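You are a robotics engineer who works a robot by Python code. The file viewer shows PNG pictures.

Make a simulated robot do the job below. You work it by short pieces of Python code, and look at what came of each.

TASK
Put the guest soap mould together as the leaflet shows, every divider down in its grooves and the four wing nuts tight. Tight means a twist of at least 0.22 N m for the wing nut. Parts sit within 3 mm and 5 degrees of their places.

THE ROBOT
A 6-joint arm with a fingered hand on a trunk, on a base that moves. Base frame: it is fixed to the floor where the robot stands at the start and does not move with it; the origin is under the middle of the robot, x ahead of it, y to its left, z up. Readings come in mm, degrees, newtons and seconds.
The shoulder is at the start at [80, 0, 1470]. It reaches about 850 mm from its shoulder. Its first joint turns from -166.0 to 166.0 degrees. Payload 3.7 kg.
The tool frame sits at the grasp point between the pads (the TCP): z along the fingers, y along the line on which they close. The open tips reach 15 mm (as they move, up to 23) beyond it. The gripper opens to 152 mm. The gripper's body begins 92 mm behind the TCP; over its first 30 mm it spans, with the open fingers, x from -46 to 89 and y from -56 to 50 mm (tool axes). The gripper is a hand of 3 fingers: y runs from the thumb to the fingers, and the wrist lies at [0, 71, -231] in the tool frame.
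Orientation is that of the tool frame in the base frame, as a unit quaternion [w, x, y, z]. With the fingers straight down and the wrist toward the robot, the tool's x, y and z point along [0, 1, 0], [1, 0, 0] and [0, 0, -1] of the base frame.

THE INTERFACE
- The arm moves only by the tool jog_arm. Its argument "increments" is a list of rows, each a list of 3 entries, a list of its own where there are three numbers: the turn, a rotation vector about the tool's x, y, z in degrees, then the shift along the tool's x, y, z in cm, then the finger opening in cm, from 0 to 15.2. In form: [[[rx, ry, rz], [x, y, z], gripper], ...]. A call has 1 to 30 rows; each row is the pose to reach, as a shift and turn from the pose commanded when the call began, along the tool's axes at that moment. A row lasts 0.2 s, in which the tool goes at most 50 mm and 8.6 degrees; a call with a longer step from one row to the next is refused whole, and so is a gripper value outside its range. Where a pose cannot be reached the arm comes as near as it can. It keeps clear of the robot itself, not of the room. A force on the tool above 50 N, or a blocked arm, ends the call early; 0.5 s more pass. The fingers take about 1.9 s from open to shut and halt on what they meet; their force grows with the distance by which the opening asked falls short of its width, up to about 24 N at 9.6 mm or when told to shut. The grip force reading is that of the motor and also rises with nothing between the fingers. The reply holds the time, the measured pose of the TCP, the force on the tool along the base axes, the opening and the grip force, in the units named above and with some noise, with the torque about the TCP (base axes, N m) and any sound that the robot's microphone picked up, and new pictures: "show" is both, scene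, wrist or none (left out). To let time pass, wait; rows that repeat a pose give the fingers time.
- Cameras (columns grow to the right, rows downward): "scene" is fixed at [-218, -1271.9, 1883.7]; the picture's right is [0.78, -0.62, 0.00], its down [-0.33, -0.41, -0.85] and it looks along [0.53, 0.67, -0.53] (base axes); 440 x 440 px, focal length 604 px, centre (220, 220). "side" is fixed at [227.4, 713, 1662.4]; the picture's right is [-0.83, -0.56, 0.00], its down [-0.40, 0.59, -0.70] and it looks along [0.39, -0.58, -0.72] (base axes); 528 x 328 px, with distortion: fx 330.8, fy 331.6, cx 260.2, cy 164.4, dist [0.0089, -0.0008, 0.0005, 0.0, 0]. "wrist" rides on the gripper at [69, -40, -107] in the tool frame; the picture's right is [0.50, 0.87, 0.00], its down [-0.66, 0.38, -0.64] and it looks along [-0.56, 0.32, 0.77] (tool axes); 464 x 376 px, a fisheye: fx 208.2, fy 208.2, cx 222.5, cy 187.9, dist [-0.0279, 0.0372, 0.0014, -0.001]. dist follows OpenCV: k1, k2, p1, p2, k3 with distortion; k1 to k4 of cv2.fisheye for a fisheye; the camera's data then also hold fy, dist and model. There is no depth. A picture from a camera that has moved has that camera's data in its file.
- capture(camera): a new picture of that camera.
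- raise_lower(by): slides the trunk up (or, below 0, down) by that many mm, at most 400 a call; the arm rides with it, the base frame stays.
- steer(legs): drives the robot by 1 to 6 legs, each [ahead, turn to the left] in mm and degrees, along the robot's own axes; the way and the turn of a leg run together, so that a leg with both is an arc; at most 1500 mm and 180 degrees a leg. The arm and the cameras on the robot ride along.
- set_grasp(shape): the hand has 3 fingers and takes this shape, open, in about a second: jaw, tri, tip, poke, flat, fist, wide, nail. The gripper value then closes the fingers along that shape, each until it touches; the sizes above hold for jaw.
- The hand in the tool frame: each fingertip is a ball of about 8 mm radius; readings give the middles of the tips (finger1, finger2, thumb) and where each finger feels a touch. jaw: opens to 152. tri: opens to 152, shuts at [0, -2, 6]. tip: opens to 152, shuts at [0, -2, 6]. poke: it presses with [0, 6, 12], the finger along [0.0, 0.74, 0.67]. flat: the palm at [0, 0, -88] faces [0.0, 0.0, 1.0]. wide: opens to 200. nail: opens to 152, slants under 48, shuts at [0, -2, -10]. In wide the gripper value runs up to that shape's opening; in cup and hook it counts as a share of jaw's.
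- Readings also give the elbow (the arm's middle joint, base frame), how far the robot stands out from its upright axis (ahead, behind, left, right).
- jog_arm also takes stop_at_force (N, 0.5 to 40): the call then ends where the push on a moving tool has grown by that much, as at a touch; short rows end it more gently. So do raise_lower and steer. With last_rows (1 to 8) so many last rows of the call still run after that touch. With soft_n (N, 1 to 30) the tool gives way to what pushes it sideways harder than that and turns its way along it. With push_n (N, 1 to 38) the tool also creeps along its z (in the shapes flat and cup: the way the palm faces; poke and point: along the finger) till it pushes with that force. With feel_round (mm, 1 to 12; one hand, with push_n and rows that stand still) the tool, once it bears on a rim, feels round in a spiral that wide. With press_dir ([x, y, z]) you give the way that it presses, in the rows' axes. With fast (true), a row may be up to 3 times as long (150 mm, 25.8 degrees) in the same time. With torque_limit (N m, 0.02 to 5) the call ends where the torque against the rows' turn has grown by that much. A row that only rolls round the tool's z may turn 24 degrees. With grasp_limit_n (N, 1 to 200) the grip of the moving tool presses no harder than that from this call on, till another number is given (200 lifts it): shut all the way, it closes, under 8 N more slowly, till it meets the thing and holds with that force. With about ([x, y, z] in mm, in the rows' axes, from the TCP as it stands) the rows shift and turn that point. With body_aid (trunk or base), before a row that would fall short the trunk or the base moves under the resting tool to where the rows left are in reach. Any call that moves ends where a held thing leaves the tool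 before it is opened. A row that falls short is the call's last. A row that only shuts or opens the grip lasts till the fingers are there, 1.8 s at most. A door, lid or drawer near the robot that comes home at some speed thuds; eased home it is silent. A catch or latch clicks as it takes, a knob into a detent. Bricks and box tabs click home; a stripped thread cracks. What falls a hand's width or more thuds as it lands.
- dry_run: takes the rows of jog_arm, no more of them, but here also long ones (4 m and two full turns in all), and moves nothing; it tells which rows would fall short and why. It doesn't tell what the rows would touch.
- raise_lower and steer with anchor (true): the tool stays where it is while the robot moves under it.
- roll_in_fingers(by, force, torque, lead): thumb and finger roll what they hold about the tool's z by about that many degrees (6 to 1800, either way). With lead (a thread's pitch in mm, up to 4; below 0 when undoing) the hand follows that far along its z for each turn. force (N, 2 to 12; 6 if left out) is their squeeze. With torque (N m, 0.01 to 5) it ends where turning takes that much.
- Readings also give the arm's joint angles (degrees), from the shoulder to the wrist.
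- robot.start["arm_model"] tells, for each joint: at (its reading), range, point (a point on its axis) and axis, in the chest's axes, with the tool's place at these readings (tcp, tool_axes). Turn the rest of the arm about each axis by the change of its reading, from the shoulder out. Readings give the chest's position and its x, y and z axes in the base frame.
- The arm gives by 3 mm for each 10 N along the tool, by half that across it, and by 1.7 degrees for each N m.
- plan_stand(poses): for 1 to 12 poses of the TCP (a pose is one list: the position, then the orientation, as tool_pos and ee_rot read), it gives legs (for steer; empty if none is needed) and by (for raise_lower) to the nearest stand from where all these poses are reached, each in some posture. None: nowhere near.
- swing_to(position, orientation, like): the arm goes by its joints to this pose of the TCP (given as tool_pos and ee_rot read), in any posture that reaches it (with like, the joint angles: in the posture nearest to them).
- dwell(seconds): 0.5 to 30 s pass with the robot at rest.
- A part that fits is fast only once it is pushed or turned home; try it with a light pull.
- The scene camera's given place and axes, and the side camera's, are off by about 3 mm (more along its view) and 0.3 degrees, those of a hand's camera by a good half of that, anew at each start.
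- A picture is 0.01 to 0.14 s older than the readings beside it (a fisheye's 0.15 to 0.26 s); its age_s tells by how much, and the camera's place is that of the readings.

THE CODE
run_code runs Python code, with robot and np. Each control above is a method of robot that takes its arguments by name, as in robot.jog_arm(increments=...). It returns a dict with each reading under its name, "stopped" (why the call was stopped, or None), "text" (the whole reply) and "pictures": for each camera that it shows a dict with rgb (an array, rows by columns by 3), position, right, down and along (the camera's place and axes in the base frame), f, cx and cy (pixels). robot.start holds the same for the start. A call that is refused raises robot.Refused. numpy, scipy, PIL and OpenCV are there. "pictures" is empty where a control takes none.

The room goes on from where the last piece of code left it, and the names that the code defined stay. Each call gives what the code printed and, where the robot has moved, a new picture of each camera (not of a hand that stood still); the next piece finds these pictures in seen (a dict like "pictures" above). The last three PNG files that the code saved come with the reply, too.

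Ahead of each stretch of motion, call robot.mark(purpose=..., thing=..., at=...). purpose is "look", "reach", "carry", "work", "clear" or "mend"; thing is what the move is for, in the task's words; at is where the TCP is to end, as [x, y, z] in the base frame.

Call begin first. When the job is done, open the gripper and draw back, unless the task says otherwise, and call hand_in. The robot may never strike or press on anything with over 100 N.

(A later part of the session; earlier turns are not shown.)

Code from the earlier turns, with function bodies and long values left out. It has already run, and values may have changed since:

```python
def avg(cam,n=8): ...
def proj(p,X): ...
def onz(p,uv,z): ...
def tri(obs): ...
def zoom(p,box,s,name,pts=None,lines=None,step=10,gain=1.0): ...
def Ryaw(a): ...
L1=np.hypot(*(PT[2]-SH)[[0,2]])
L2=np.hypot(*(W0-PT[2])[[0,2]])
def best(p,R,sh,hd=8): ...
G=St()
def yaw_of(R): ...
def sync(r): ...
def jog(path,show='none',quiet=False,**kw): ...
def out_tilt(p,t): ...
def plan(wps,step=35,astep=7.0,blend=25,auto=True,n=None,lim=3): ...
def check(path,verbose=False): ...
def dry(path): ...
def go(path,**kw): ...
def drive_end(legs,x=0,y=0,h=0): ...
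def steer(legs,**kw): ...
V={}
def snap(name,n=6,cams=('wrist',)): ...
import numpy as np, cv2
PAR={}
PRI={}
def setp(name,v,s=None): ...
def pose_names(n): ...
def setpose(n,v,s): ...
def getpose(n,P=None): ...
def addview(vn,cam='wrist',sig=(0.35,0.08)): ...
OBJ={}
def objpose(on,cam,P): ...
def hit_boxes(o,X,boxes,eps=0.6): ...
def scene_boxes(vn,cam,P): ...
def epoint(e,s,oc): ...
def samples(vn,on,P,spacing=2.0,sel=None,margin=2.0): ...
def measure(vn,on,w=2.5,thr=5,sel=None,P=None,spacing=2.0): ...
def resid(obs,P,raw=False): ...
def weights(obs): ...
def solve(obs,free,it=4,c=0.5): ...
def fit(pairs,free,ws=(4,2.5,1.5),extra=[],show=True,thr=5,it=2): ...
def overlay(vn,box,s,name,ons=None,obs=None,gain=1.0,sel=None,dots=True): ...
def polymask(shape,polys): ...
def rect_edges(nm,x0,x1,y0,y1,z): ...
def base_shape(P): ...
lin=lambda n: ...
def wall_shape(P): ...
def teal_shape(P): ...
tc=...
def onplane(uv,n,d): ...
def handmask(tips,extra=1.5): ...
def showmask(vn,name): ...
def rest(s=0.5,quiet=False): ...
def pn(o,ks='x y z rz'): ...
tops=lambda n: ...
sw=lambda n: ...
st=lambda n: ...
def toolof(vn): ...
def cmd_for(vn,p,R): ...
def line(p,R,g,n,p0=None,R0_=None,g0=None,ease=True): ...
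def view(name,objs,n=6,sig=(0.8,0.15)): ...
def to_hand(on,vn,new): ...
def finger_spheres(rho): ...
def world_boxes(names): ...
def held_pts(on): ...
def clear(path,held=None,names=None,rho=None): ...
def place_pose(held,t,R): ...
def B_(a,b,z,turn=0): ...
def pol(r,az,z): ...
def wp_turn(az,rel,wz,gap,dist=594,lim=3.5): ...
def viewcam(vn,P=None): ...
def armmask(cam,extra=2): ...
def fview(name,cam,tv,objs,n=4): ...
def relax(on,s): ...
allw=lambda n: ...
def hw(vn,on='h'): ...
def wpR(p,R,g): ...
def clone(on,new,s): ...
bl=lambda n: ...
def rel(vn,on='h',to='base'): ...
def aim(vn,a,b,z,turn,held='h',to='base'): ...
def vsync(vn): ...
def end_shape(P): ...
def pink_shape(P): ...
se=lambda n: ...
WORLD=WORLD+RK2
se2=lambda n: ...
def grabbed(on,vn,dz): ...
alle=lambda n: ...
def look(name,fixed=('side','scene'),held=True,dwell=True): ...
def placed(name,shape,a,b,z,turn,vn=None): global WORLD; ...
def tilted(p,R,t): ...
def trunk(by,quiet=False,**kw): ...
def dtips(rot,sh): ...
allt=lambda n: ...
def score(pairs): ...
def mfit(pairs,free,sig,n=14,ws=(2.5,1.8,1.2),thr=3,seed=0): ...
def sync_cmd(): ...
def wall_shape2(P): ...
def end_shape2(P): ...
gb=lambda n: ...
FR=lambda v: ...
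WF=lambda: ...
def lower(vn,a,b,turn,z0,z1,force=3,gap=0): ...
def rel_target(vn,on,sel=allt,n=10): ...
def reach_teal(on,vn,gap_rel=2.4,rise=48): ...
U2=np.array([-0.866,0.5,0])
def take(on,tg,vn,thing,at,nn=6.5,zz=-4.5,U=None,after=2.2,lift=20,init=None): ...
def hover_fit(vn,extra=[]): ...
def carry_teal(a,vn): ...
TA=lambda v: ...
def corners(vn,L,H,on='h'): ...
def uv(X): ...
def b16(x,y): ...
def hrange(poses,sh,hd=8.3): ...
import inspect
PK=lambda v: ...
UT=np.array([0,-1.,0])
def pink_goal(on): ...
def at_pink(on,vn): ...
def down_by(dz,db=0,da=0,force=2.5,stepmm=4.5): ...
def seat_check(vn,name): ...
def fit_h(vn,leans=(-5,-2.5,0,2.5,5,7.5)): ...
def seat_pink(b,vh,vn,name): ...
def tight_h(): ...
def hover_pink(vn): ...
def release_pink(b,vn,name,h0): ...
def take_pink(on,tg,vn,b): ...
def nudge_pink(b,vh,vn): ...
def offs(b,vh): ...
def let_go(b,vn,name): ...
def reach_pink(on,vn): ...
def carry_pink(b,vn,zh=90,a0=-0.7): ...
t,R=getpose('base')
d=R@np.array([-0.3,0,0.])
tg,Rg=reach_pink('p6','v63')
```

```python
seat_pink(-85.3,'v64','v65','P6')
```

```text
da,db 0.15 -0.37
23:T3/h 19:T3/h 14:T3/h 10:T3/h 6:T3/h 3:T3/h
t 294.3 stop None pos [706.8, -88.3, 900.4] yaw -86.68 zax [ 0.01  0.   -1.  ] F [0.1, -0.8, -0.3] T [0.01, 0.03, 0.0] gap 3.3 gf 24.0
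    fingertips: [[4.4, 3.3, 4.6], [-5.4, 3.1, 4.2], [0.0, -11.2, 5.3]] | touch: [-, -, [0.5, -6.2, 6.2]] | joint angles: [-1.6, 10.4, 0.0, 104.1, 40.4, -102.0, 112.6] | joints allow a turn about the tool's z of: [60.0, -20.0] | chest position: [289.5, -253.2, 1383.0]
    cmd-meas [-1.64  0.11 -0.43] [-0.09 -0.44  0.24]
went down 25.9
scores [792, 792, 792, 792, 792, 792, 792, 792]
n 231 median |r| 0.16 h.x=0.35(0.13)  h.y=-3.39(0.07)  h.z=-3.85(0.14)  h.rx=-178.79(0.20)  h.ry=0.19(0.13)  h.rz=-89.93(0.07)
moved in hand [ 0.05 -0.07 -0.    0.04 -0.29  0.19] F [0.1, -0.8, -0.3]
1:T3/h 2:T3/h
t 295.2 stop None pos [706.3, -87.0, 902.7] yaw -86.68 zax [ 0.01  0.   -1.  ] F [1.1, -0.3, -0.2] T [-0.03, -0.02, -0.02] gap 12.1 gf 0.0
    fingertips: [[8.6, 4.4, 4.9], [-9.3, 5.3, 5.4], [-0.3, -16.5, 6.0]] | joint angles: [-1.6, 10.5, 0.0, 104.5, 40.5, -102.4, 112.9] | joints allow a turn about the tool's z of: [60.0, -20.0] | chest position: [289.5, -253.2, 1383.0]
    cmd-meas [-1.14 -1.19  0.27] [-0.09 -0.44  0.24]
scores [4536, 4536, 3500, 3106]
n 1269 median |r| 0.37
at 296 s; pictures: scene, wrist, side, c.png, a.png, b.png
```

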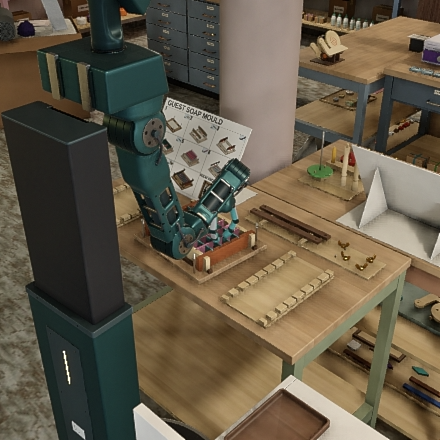

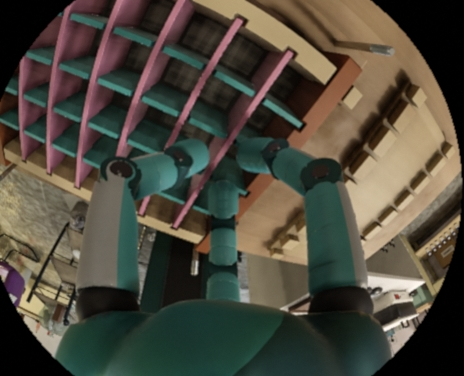

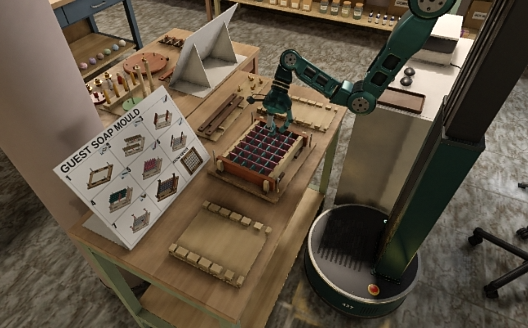

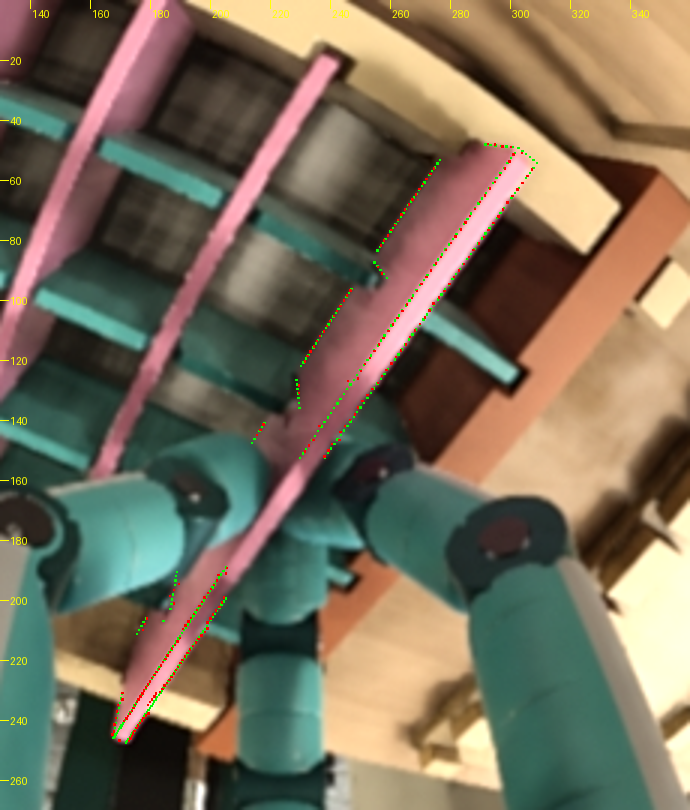

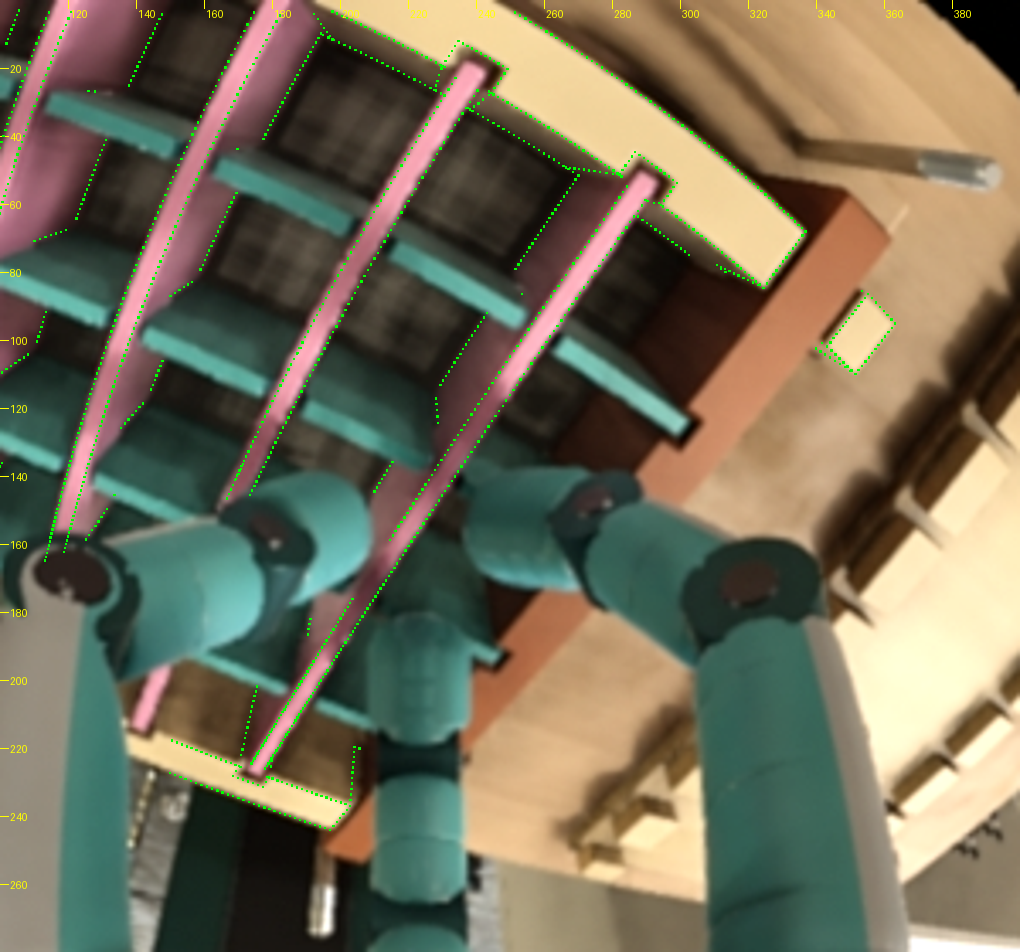

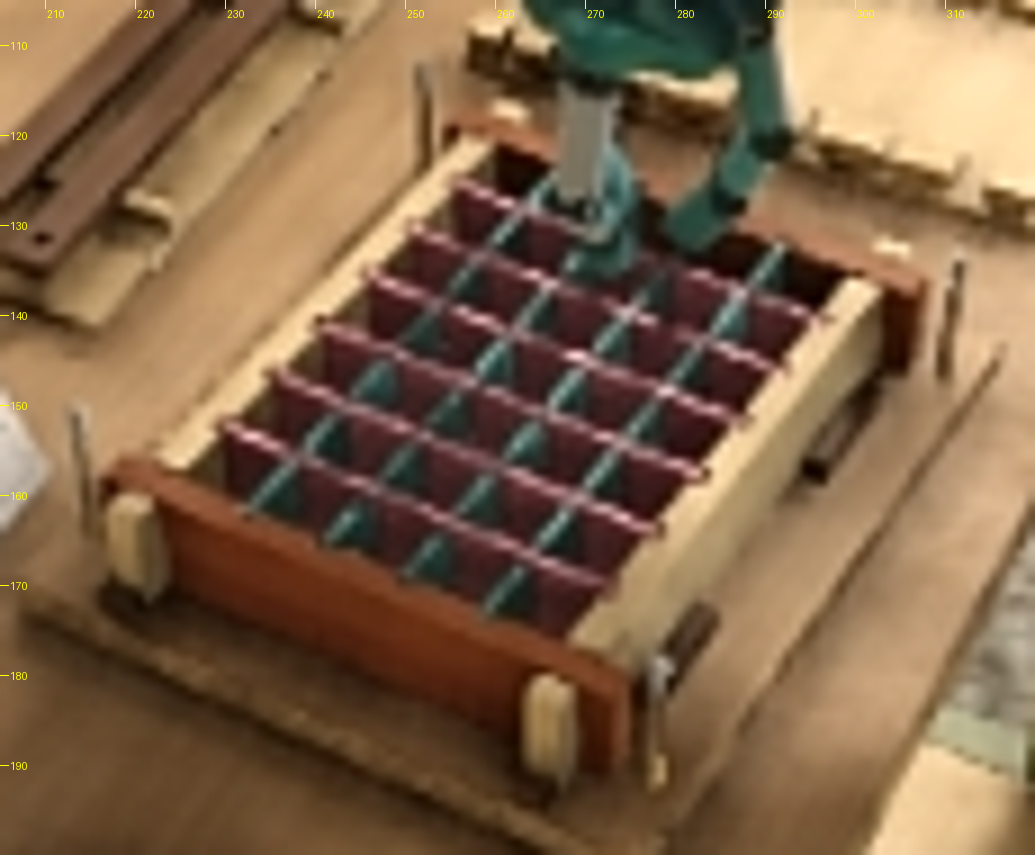

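```python
zoom(V['v63h'],(0,0,200,260),4,'a.png',gain=1.3)
zoom(V['v63'],(0,0,200,260),4,'b.png',gain=1.3)
sc=avg('scene',12); sd=avg('side',12)
zoom(sc,(240,195,400,295),6.5,'c.png',gain=1.2)
print([ (k,V[k]['tool_pos'].round(0).tolist(),round(yaw_of(V[k]['ee_R']))) for k in V if 'tool_pos' in V[k] and k[-1].isdigit() and int(k[1:])<40])
```

```text
[('v1', [640.0, 129.0, 985.0], -51), ('v2', [557.0, 342.0, 912.0], -53), ('v3', [550.0, 341.0, 872.0], -52), ('v4', [550.0, 341.0, 894.0], -52), ('v5', [800.0, 5.0, 903.0], 123), ('v6', [800.0, 9.0, 882.0], 123), ('v7', [800.0, 9.0, 882.0], 123), ('v8', [530.0, 341.0, 866.0], 127), ('v9', [527.0, 340.0, 890.0], 127), ('v10', [620.0, -6.0, 896.0], 123), ('v11', [620.0, -5.0, 875.0], 123), ('v12', [640.0, -326.0, 902.0], 68), ('v13', [640.0, -332.0, 894.0], 67), ('v14', [712.0, -133.0, 935.0], 155), ('v15', [711.0, -133.0, 879.0], 156), ('v16', [597.0, -336.0, 866.0], 68), ('v17', [599.0, -338.0, 890.0], 68), ('v18', [693.0, 131.0, 930.0], -27), ('v19', [692.0, 133.0, 877.0], -27), ('v20', [603.0, 350.0, 864.0], -112), ('v21', [598.0, 350.0, 885.0], -112), ('v22', [755.0, 4.0, 926.0], -116), ('v23', [757.0, 6.0, 880.0], -116), ('v24', [638.0, 355.0, 868.0], -112), ('v25', [634.0, 352.0, 883.0], -112), ('v26', [724.0, -1.0, 927.0], -117), ('v27', [674.0, 357.0, 866.0], -112), ('v28', [674.0, 358.0, 885.0], -112), ('v29', [687.0, 0.0, 927.0], -116), ('v30', [711.0, 362.0, 866.0], -112), ('v31', [708.0, 364.0, 887.0], -112), ('v32', [653.0, -4.0, 931.0], -116), ('v33', [655.0, -3.0, 908.0], -116), ('v34', [656.0, -3.0, 883.0], -117), ('v35', [678.0, -324.0, 936.0], -172), ('v36', [680.0, -319.0, 936.0], -172), ('v37', [680.0, -326.0, 867.0], -172), ('v38', [696.0, 83.0, 928.0], -86), ('v39', [695.0, 82.0, 926.0], -86)]
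at 296 s; pictures: a.png, b.png, c.png
```

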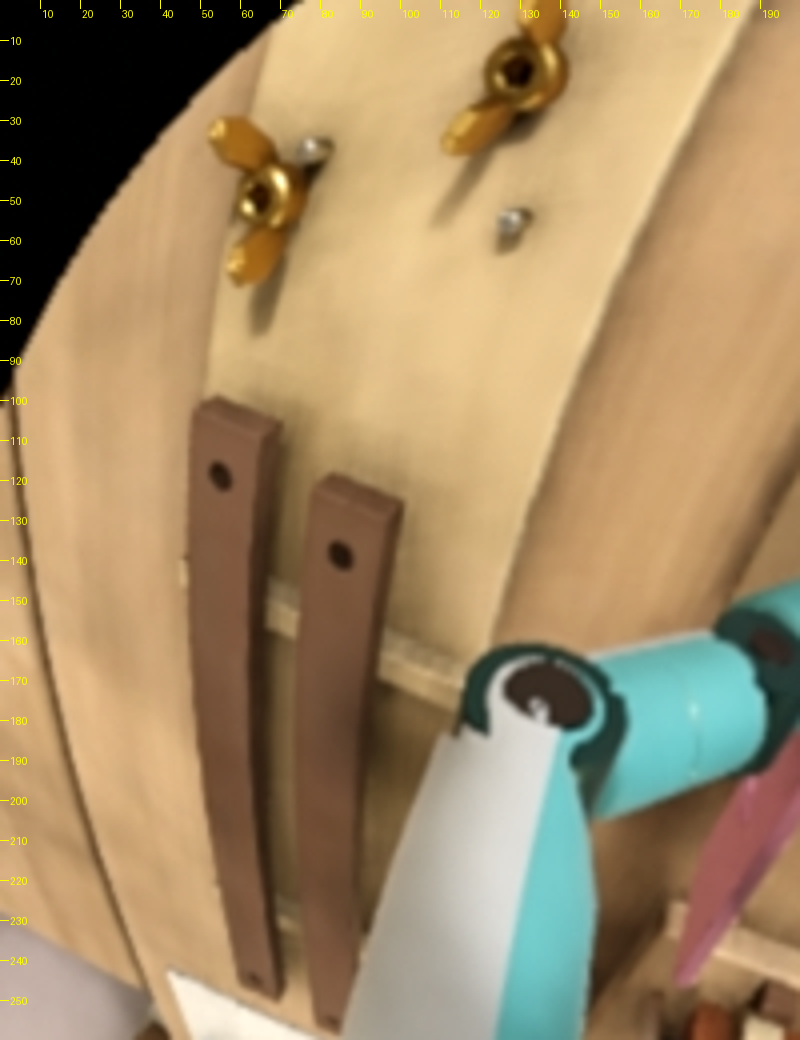

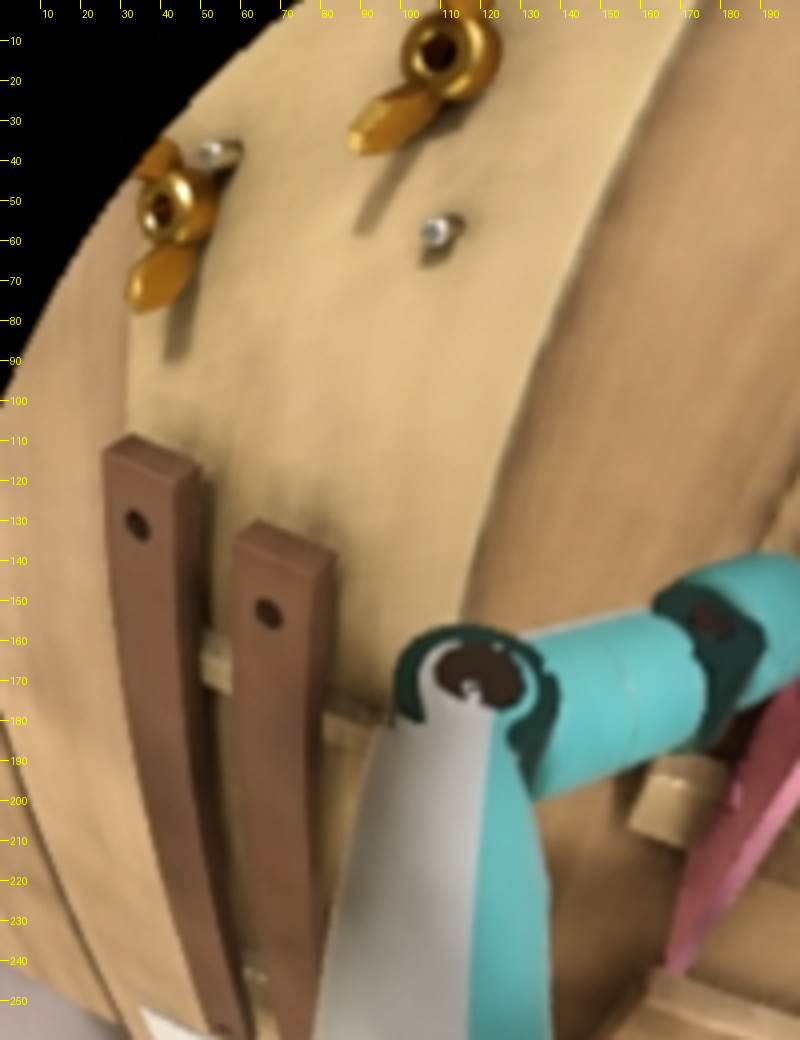

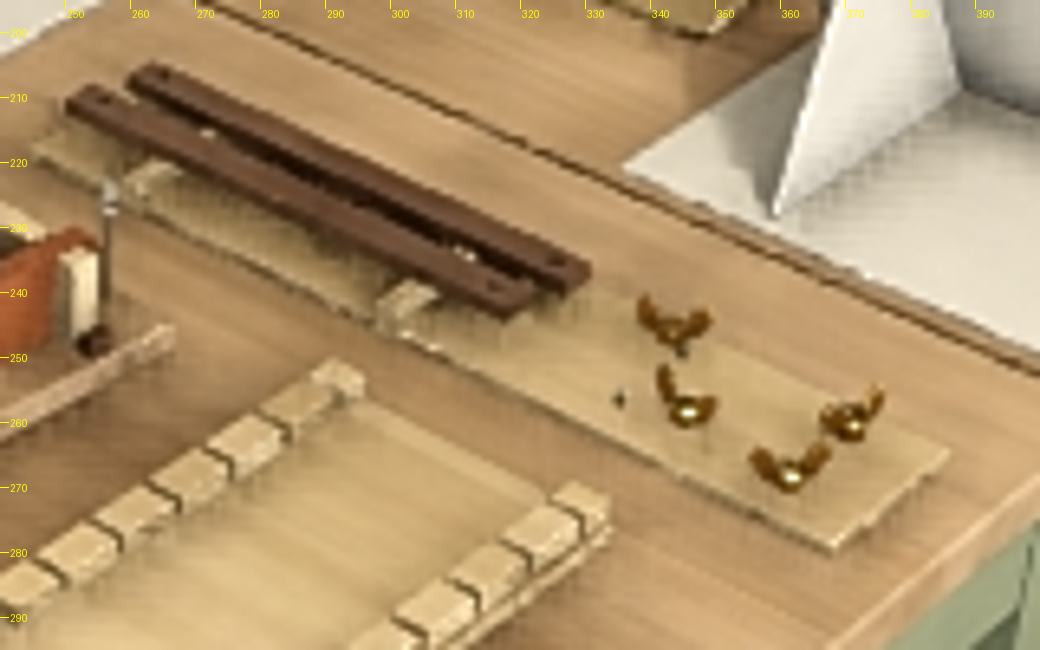

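```python
c1=viewcam('v63'); c2=viewcam('v63h')
V['sc66']=sc; addview('sc66','scene'); V['sc66']['objs']=[]; V['sc66']['mask']=np.zeros((440,440),bool)
V['sd66']=sd; addview('sd66','side'); V['sd66']['objs']=[]; V['sd66']['mask']=np.zeros((328,528),bool)
cs=viewcam('sc66'); cd=viewcam('sd66')
h1=tri([(c1,np.array([268/4,614/4])),(c2,np.array([340/4,555/4])),(cs,np.array([240+491/6.5,195+287/6.5]))]); print(h1)
h2=tri([(c1,np.array([137/4,525/4])),(c2,np.array([220/4,476/4])),(cs,np.array([240+555/6.5,195+259/6.5]))]); print(h2)
z=h1[0][2]
print(onz(cs,np.array([[240+102/6.5,195+99/6.5],[240+162/6.5,195+74/6.5]]),z))
print('bar1 corners',onz(c1,np.array([[231/4,538/4],[314/4,572/4]]),z), onz(c1,np.array([[336/4,553/4]]),z-8),onz(c1,np.array([[336/4,553/4]]),z-10))
print('bar2 corners',onz(c1,np.array([[102/4,453/4],[179/4,484/4]]),z))
n1=tri([(c1,np.array([161/4,208/4])),(c2,np.array([258/4,196/4])),(cs,np.array([240+672/6.5,195+322/6.5]))]); print(n1)
n2=tri([(c1,np.array([437/4,52/4])),(c2,np.array([517/4,72/4])),(cs,np.array([240+688/6.5,195+402/6.5]))]); print(n2)
print(tri([(c1,np.array([435/4,231/4])),(c2,np.array([511/4,221/4])),(cs,np.array([240+620/6.5,195+394/6.5]))]))
print('wing tips',tri([(c1,np.array([357/4,143/4])),(c2,np.array([450/4,146/4])),(cs,np.array([240+662/6.5,195+367/6.5]))]))
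zoom(robot.start['pictures']['scene'],(240,195,400,295),6.5,'a.png',gain=1.2)
zoom(sd,(195,65,275,145),11,'b.png',gain=1.2)
```

```text
(array([ 981.82, -222.86,  841.53]), [array([-1.59,  1.06]), array([0.53, 0.31]), array([0.16, 0.47])])
(array([1022.81, -225.41,  842.07]), [array([-1.81,  1.11]), array([0.5 , 0.25]), array([0.12, 0.53])])
[[951.05  25.13 841.53]
 [992.32  25.06 841.53]]
bar1 corners [[ 993.64 -239.17  841.53]
 [ 971.2  -243.09  841.53]] [[ 970.6  -243.64  833.53]] [[ 971.43 -241.9   831.53]]
bar2 corners [[1033.89 -240.47  841.53]
 [1010.03 -244.62  841.53]]
(array([1029.49, -296.84,  842.57]), [array([-2.48,  1.86]), array([2.74, 1.1 ]), array([0.78, 0.1 ])])
(array([ 986.23, -343.65,  841.84]), [array([-2.46,  0.14]), array([2.11, 1.  ]), array([0.28, 0.04])])
(array([ 974.64, -315.04,  834.93]), [array([-1.67,  1.24]), array([1.54, 1.32]), array([0.65, 0.16])])
wing tips (array([ 986.49, -327.26,  852.04]), [array([-2.58,  1.22]), array([2.44, 1.26]), array([0.57, 0.08])])
at 296 s; pictures: a.png, b.png
```

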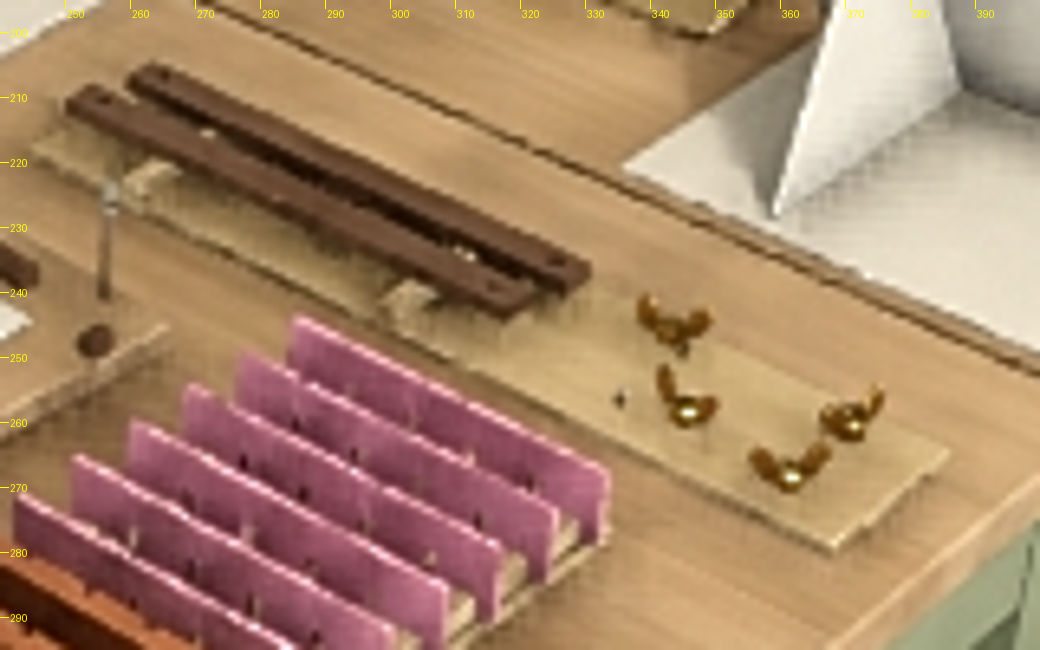

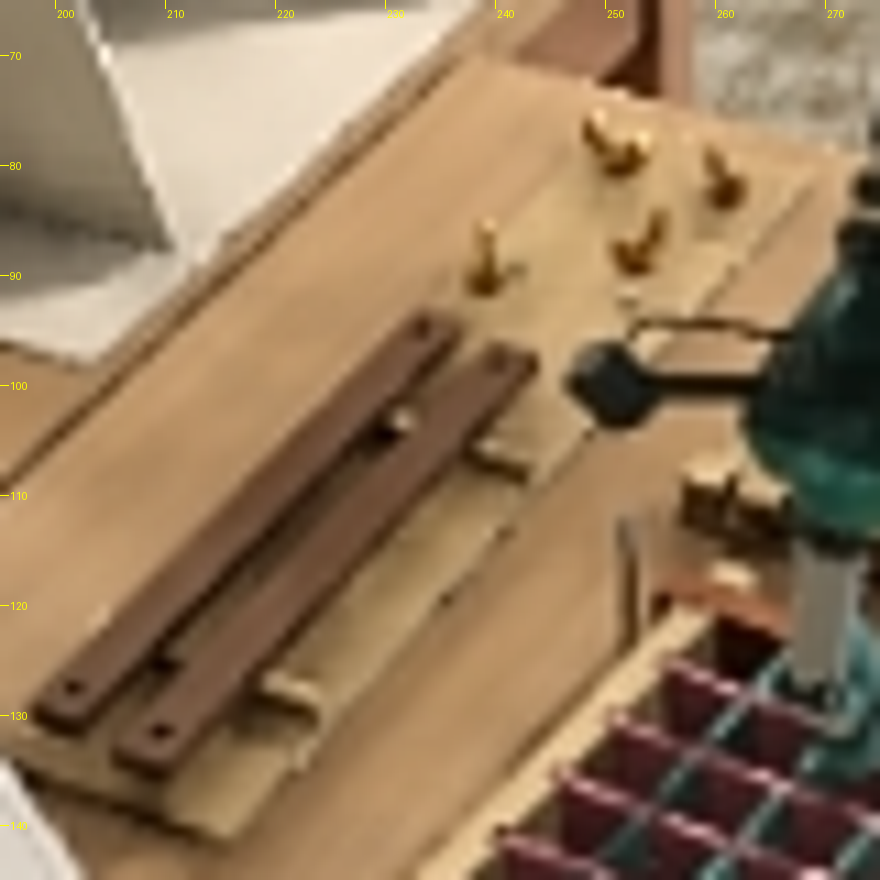

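```python
SD=lambda x,y:(cd,np.array([195+x/11,65+y/11])); SC=lambda x,y:(cs,np.array([240+x/6.5,195+y/6.5])); W1=lambda x,y:(c1,np.array([x/4,y/4]))
for nm,obs in dict(b1r=[W1(268,614),SC(491,287),SD(497,364)],b2r=[W1(137,525),SC(555,259),SD(423,327)],b1l=[SC(102,99),SD(160,731)],b2l=[SC(162,74),SD(72,688)],
   n1=[W1(161,208),SC(672,322),SD(486,268)],n2=[W1(437,52),SC(688,402),SD(634,246)],n3=[SC(851,416),SD(622,150)],n4=[SC(791,468),SD(727,182)]).items():
    X,e=tri(obs); print(nm,X.round(1),e)
PAR.update(BL=143.,BW=11.5,BH=10.); PRI.update({k:PRI['PL'].__class__((PAR[k],3.)) if isinstance(PRI['PL'],tuple) else PRI['PL'] for k in ('BL','BW','BH')})
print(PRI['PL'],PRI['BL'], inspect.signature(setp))
```

```text
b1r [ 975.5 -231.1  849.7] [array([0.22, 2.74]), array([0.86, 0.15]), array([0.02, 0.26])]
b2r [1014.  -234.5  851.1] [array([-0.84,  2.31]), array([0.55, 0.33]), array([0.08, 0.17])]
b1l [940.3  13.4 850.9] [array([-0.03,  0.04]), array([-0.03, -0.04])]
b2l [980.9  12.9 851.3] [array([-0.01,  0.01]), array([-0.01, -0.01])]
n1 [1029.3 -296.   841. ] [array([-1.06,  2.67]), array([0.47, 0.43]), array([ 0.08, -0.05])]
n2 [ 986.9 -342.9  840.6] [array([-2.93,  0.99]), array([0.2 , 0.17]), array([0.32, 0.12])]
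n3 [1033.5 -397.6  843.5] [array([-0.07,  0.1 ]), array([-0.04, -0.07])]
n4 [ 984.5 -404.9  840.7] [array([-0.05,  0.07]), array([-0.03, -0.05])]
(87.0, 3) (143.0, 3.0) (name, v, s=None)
at 296 s; pictures: none, as the robot has not moved
```

```python
def bar_shape(P):
    L,W,H=P['BL'],P['BW'],P['BH']; E=[]
    for s in(-1,1):
        E+=[('top.x%d'%(s>0),(s*W,-L,0),(s*W,L,0)),('topend',(-W,s*L,0),(W,s*L,0)),('bot',(s*W,-L,-H),(s*W,L,-H)),('botend',(-W,s*L,-H),(W,s*L,-H))]
        for sx in(-1,1): E.append(('vend',(sx*W,s*L,0),(sx*W,s*L,-H)))
    return E,[((-W,-L,-H),(W,L,0))]
setpose('B1',[958.5,-106,848,0,0,8.0],[8,8,6,.05,.05,2]); setpose('B2',[998.5,-108,848,0,0,7.7],[8,8,6,.05,.05,2])
for k in('B1','B2'): OBJ[k]=dict(shape=bar_shape)
print(OBJ['p1'])
for vn in('v63','v59','v55','sc66','sd66'): V[vn]['objs']=[k for k in V[vn]['objs'] if k not in('B1','B2')]+['B1','B2']
overlay('v63',(0,90,130,290),4.5,'a.png',ons=['B1','B2'],gain=1.3)
overlay('v59',(0,90,130,290),4.5,'b.png',ons=['B1','B2'],gain=1.3)
overlay('sd66',(190,85,255,145),12,'c.png',ons=['B1','B2'],gain=1.3)
```

```text
{'shape': <function pink_shape at 0x7f87d4ca96c0>}
at 296 s; pictures: a.png, b.png, c.png
```

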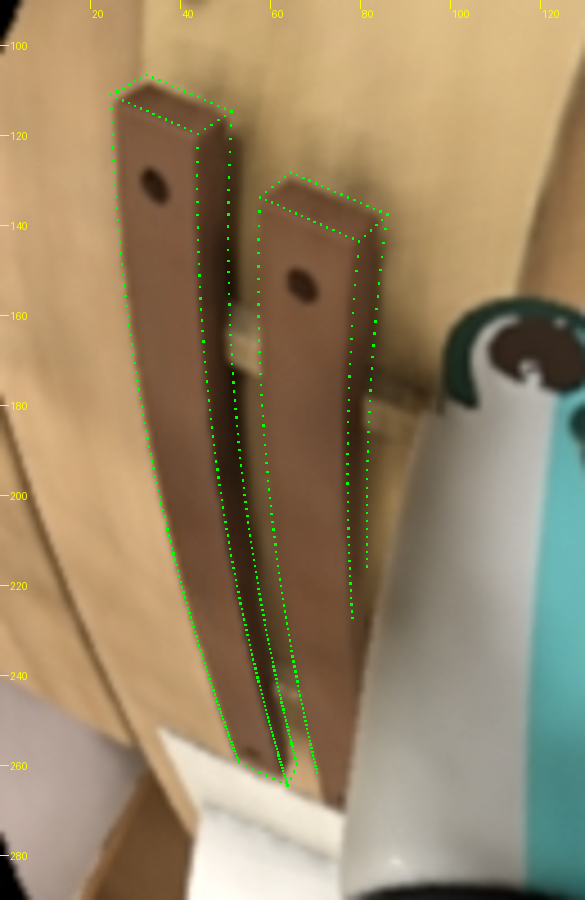

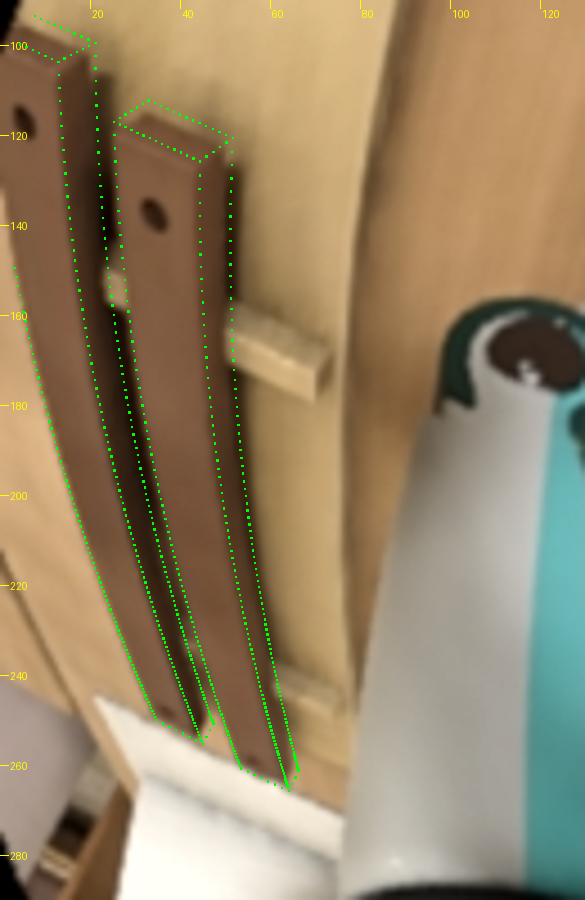

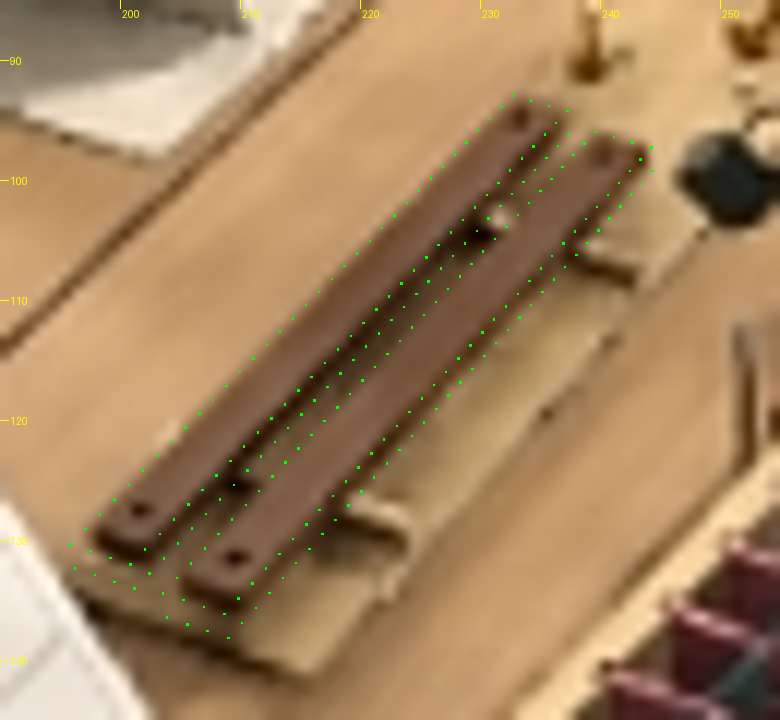

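```python
PAR['BL']=139; PAR['B1.y']=-108.5; PAR['B2.y']=-110.5; PAR['BW']=11; PAR['B1.x']=959; PAR['B2.x']=999
prs=[(v,k,lambda n:not n.startswith('bot') or n=='botend') for v in('v63','v59','sc66','sd66') for k in('B1','B2')]
fr=pn('B1')+pn('B2')+['BL','BW','BH']+pose_names('Vv63')[:3]+pose_names('Vv59')[:3]
o=fit(prs,fr,ws=(3,2,1.3),thr=4)
overlay('v63',(0,90,130,290),4.5,'a.png',ons=['B1','B2'],gain=1.3,obs=o)
overlay('sc66',(240,195,340,255),9,'b.png',ons=['B1','B2'],gain=1.3,obs=o)
overlay('sd66',(190,85,255,145),12,'c.png',ons=['B1','B2'],gain=1.3,obs=o)
c1=viewcam('v63')
for k,uv_ in(('B1',(268/4,614/4)),('B2',(137/4,525/4))):
    t,R=getpose(k); print(k,R.T@(onz(c1,np.array([uv_]),t[2])[0]-t))
```

```text
n 795 median |r| 0.13 B1.x=958.71(0.38)  B1.y=-109.77(0.42)  B1.z=849.56(0.37)  B1.rz=7.83(0.07)  B2.x=997.70(0.41)  B2.y=-111.64(0.42)  B2.z=849.71(0.36)  B2.rz=7.32(0.07)  BL=139.52(0.28)  BW=10.76(0.08)  BH=8.45(0.17)
B1 [   0.48 -124.15    0.  ]
B2 [   0.73 -124.41    0.  ]
at 296 s; pictures: a.png, b.png, c.png
```

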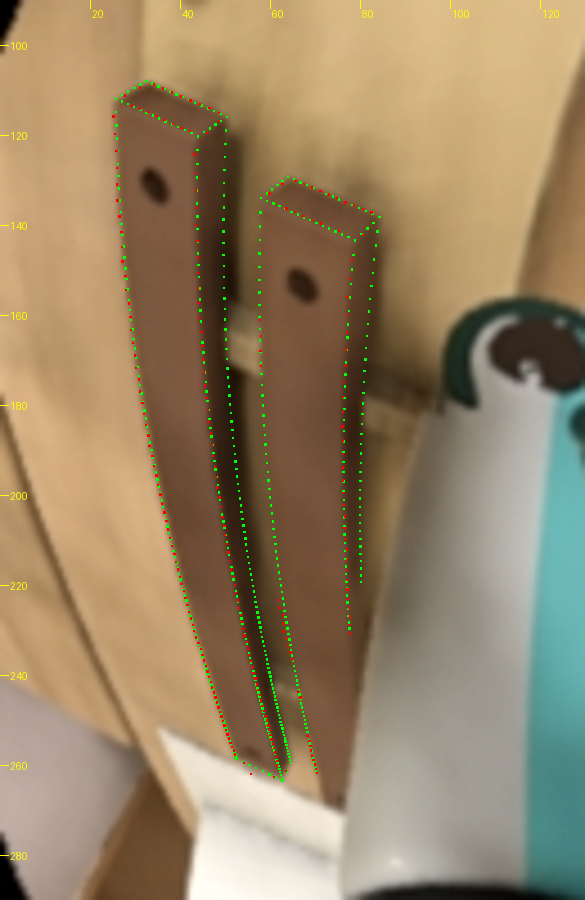

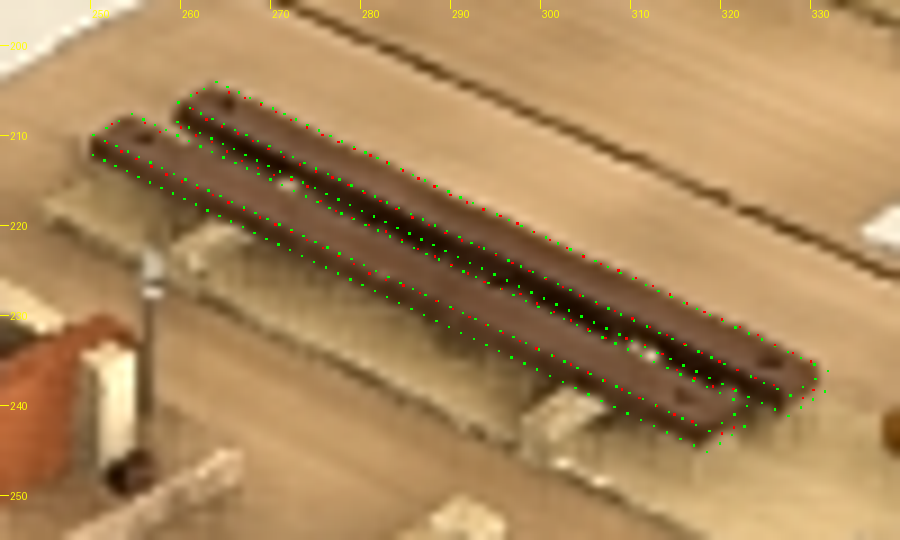

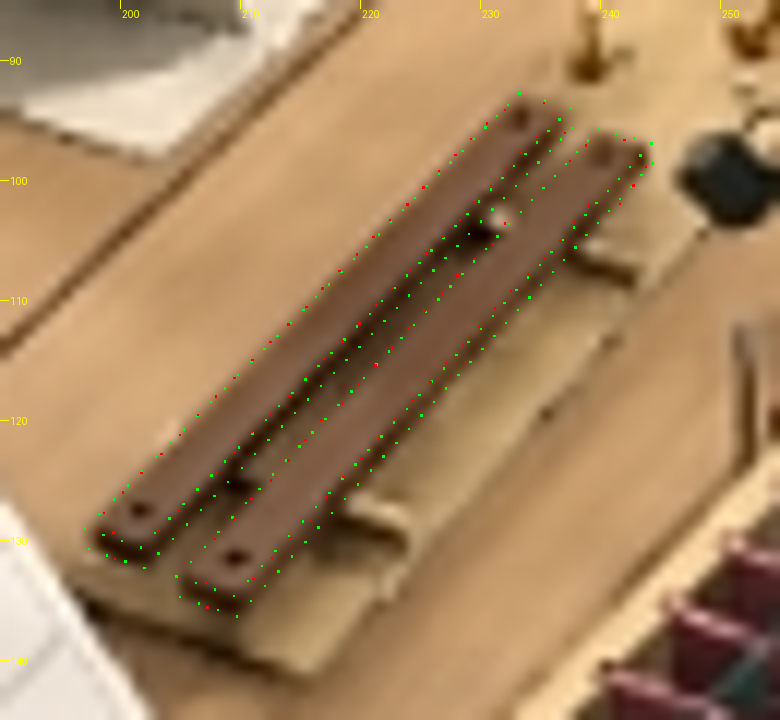

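```python
print(L1,L2)
def hr(poses,lim=2.5,el=22):
    ok=[]
    for h in range(1479,900,-10):
        s=np.array([G.sh[0],G.sh[1],h]); rs=[best(p,R,s,G.hd) for p,R in poses]
        if all(q is not None and m>lim and q[2]>el for m,q in rs): ok.append(h)
    return (ok[-1],ok[0]) if ok else None
for k in('B1','B2'):
    t,R=getpose(k)
    for y in (127.8,-112.2,67.8,187.8,193,196,199,202):
        print(k,y,[(tl,hr([(t+[0,0,z],out_tilt(t,tl)@Ryaw(y)) for z in (2,50)])) for tl in (0,3,6)])
for b in(-124,124):
    t,R=B_(0,b,58)
    for y in (153.7,213.7,-86.3,93.7,-26.3):
        print('wall',b,y,[(tl,hr([(t+[0,0,z],out_tilt(t,tl)@Ryaw(y)) for z in (0,35)])) for tl in (0,3,6)])
```

```text
342.9980320643254 264.061526921284
B1 127.8 [(0, (949, 1259)), (3, (919, 1289)), (6, (909, 1319))]
B1 -112.2 [(0, (929, 1289)), (3, (909, 1319)), (6, (909, 1339))]
B1 67.8 [(0, None), (3, None), (6, None)]
B1 187.8 [(0, None), (3, None), (6, None)]
B1 193 [(0, None), (3, None), (6, None)]
B1 196 [(0, None), (3, None), (6, None)]
B1 199 [(0, None), (3, None), (6, (1389, 1389))]
B1 202 [(0, (1259, 1359)), (3, (1249, 1379)), (6, (1239, 1389))]
B2 127.8 [(0, None), (3, (1069, 1139)), (6, (999, 1209))]
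B2 -112.2 [(0, None), (3, (1019, 1189)), (6, (969, 1239))]
B2 67.8 [(0, None), (3, None), (6, None)]
B2 187.8 [(0, None), (3, None), (6, None)]
B2 193 [(0, None), (3, None), (6, None)]
B2 196 [(0, None), (3, None), (6, None)]
B2 199 [(0, None), (3, (1299, 1299)), (6, (1299, 1329))]
B2 202 [(0, (1129, 1269)), (3, (1139, 1299)), (6, (1129, 1319))]
wall -124 153.7 [(0, (1299, 1479)), (3, (1289, 1479)), (6, (1279, 1479))]
wall -124 213.7 [(0, (1289, 1479)), (3, (1279, 1479)), (6, (1269, 1479))]
wall -124 -86.3 [(0, (1379, 1479)), (3, (1369, 1479)), (6, (1359, 1479))]
wall -124 93.7 [(0, None), (3, (1479, 1479)), (6, (1469, 1479))]
wall -124 -26.3 [(0, None), (3, None), (6, None)]
wall 124 153.7 [(0, (1289, 1479)), (3, (1279, 1479)), (6, (1269, 1479))]
wall 124 213.7 [(0, (1239, 1479)), (3, (1229, 1479)), (6, (1219, 1479))]
wall 124 -86.3 [(0, (1209, 1479)), (3, (1199, 1479)), (6, (1189, 1479))]
wall 124 93.7 [(0, None), (3, None), (6, (1449, 1449))]
wall 124 -26.3 [(0, (1399, 1449)), (3, (1399, 1469)), (6, (1389, 1479))]
at 296 s; pictures: none, as the robot has not moved
```

```python
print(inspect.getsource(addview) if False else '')
def tipsat(rho): return [[rho*np.cos(np.radians(a)),rho*np.sin(np.radians(a)),6] for a in(30,150,-90)]
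m=handmask(tipsat(24),1.5).astype(np.uint8)*120; im=np.stack([m]*3,-1)
pts=[]
for U in(U2,UT):
    A_=np.array([-U[1],U[0],0])
    for s in(-1,1):
        X=6.5*U+s*124.1*A_+[0,0,1.5]; pts.append(proj(tc,X)[0]); print(U,s,pts[-1].round(0))
zoom(im,(0,0,464,376),1.5,'a.png',pts=pts,step=40)
WORLD=[k for k in WORLD if k not in('B1','B2')]+['B1','B2']
t,R=getpose('B1'); tp=t+4.7*R[:,0]+[0,0,1.5]; print(tp)
path=plan([(G.p+[0,0,24],-88,2.4),(np.r_[0.75*G.p[:2]+0.25*tp[:2],955],-95,3.0),(np.r_[tp[:2],977],-112.2,4.0)],blend=25)
clear(path); check(path,True)
```

```text
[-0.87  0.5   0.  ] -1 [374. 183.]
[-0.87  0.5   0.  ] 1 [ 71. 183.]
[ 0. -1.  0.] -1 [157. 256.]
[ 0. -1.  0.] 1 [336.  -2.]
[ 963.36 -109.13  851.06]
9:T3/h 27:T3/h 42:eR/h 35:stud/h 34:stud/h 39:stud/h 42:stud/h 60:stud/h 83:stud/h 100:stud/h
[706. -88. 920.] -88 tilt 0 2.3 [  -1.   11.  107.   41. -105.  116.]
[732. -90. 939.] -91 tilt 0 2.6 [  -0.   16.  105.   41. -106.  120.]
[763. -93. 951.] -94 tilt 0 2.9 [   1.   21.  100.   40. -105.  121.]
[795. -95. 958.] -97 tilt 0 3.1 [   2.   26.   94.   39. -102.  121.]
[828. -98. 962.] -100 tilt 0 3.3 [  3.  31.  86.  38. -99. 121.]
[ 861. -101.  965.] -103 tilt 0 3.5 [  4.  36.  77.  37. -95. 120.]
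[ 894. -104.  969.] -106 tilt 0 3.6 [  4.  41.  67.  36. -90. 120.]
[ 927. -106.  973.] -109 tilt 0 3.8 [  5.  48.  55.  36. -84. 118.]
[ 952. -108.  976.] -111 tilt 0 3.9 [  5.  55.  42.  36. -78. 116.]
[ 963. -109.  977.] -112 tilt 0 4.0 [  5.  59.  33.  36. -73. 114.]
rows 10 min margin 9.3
at 296 s; pictures: a.png
```

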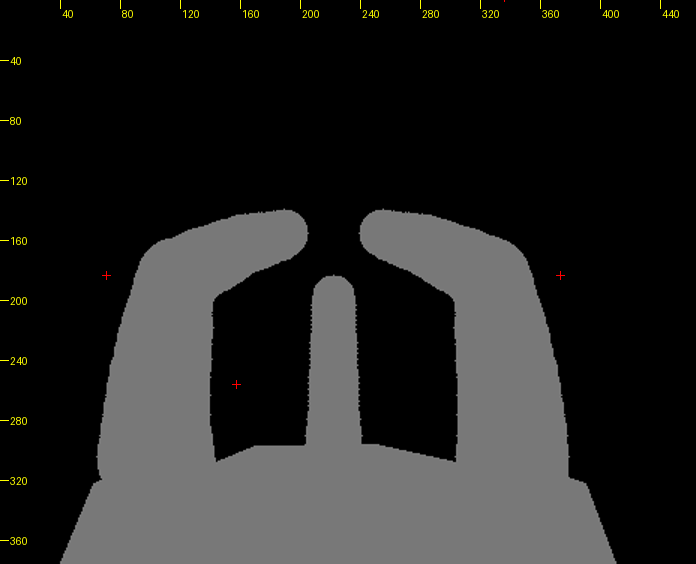

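```python
robot.mark(purpose='reach',thing='first clamp bar',at=list(tp))
r=go(path); assert not r['stopped']
r=trunk(-104); rest(0.8); print(sync_cmd(),G.p,G.sh)
look('v67',fixed=('side',),held=False,dwell=False)
selb=lambda n:not n.startswith('bot') or n=='botend'
o=mfit([('v67',k,selb) for k in('B1','B2')],pose_names('Vv67'),[1.5,1.5,1.5,.15,.15,.15],n=8,thr=4); print([round(float(PAR[k]),2) for k in pose_names('Vv67')])
overlay('v67',(20,60,440,300),2.6,'a.png',ons=['B1','B2'],gain=1.3,obs=o)
```

```text
t 298.3 stop None pos [963.4, -109.8, 976.5] yaw -112.37 zax [-0. -0. -1.] F [0.6, 0.2, 0.8] T [-0.01, 0.03, -0.02] gap 39.9 gf 0.1
    fingertips: [[23.6, 14.4, 5.5], [-25.8, 14.3, 5.6], [0.0, -27.8, 5.4]] | joint angles: [5.1, 59.1, 0.0, 32.1, 35.9, -73.1, 113.6] | joints allow a turn about the tool's z of: [50.0, 0.0] | chest position: [289.4, -253.1, 1383.0]
    cmd-meas [-0.04  0.67  0.5 ] [ 0.22 -0.04  0.17]
t 300.1 stop None pos [964.5, -110.0, 874.2] yaw -112.37 zax [ 0. -0. -1.] F [-0.2, -0.4, 0.7] T [0.01, -0.02, 0.0] gap 39.9 gf 0.1
    fingertips: [[23.6, 14.4, 5.5], [-25.8, 14.3, 5.6], [0.0, -27.8, 5.4]] | joint angles: [5.1, 58.9, 0.0, 32.5, 35.9, -73.2, 113.6] | chest position: [288.7, -254.1, 1278.2]
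t 300.9 stop None pos [964.5, -109.9, 873.8] yaw -112.37 zax [ 0. -0. -1.] F [0.0, -0.1, 0.2] T [-0.03, 0.01, -0.05] gap 39.9 gf 0.0
    mean force: [0.0, -0.05, 0.03] | fingertips: [[23.6, 14.4, 5.5], [-25.8, 14.3, 5.6], [0.0, -27.8, 5.4]] | joint angles: [5.1, 58.9, 0.0, 32.4, 35.9, -73.2, 113.6] | chest position: [288.8, -254.0, 1278.2]
(array([ 0.55, -0.21, -0.38]), array([-0.01,  0.01, -0.01])) [ 963.91 -109.35  872.62] [ 367.17 -237.91 1278.2 ]
scores [1141, 1141, 1140, 968, 333, 178, 34, -9]
n 398 median |r| 0.33 
[-2.5, 0.6, 1.83, -0.08, -0.2, -0.26]
at 301 s; pictures: scene, wrist, side, a.png
```

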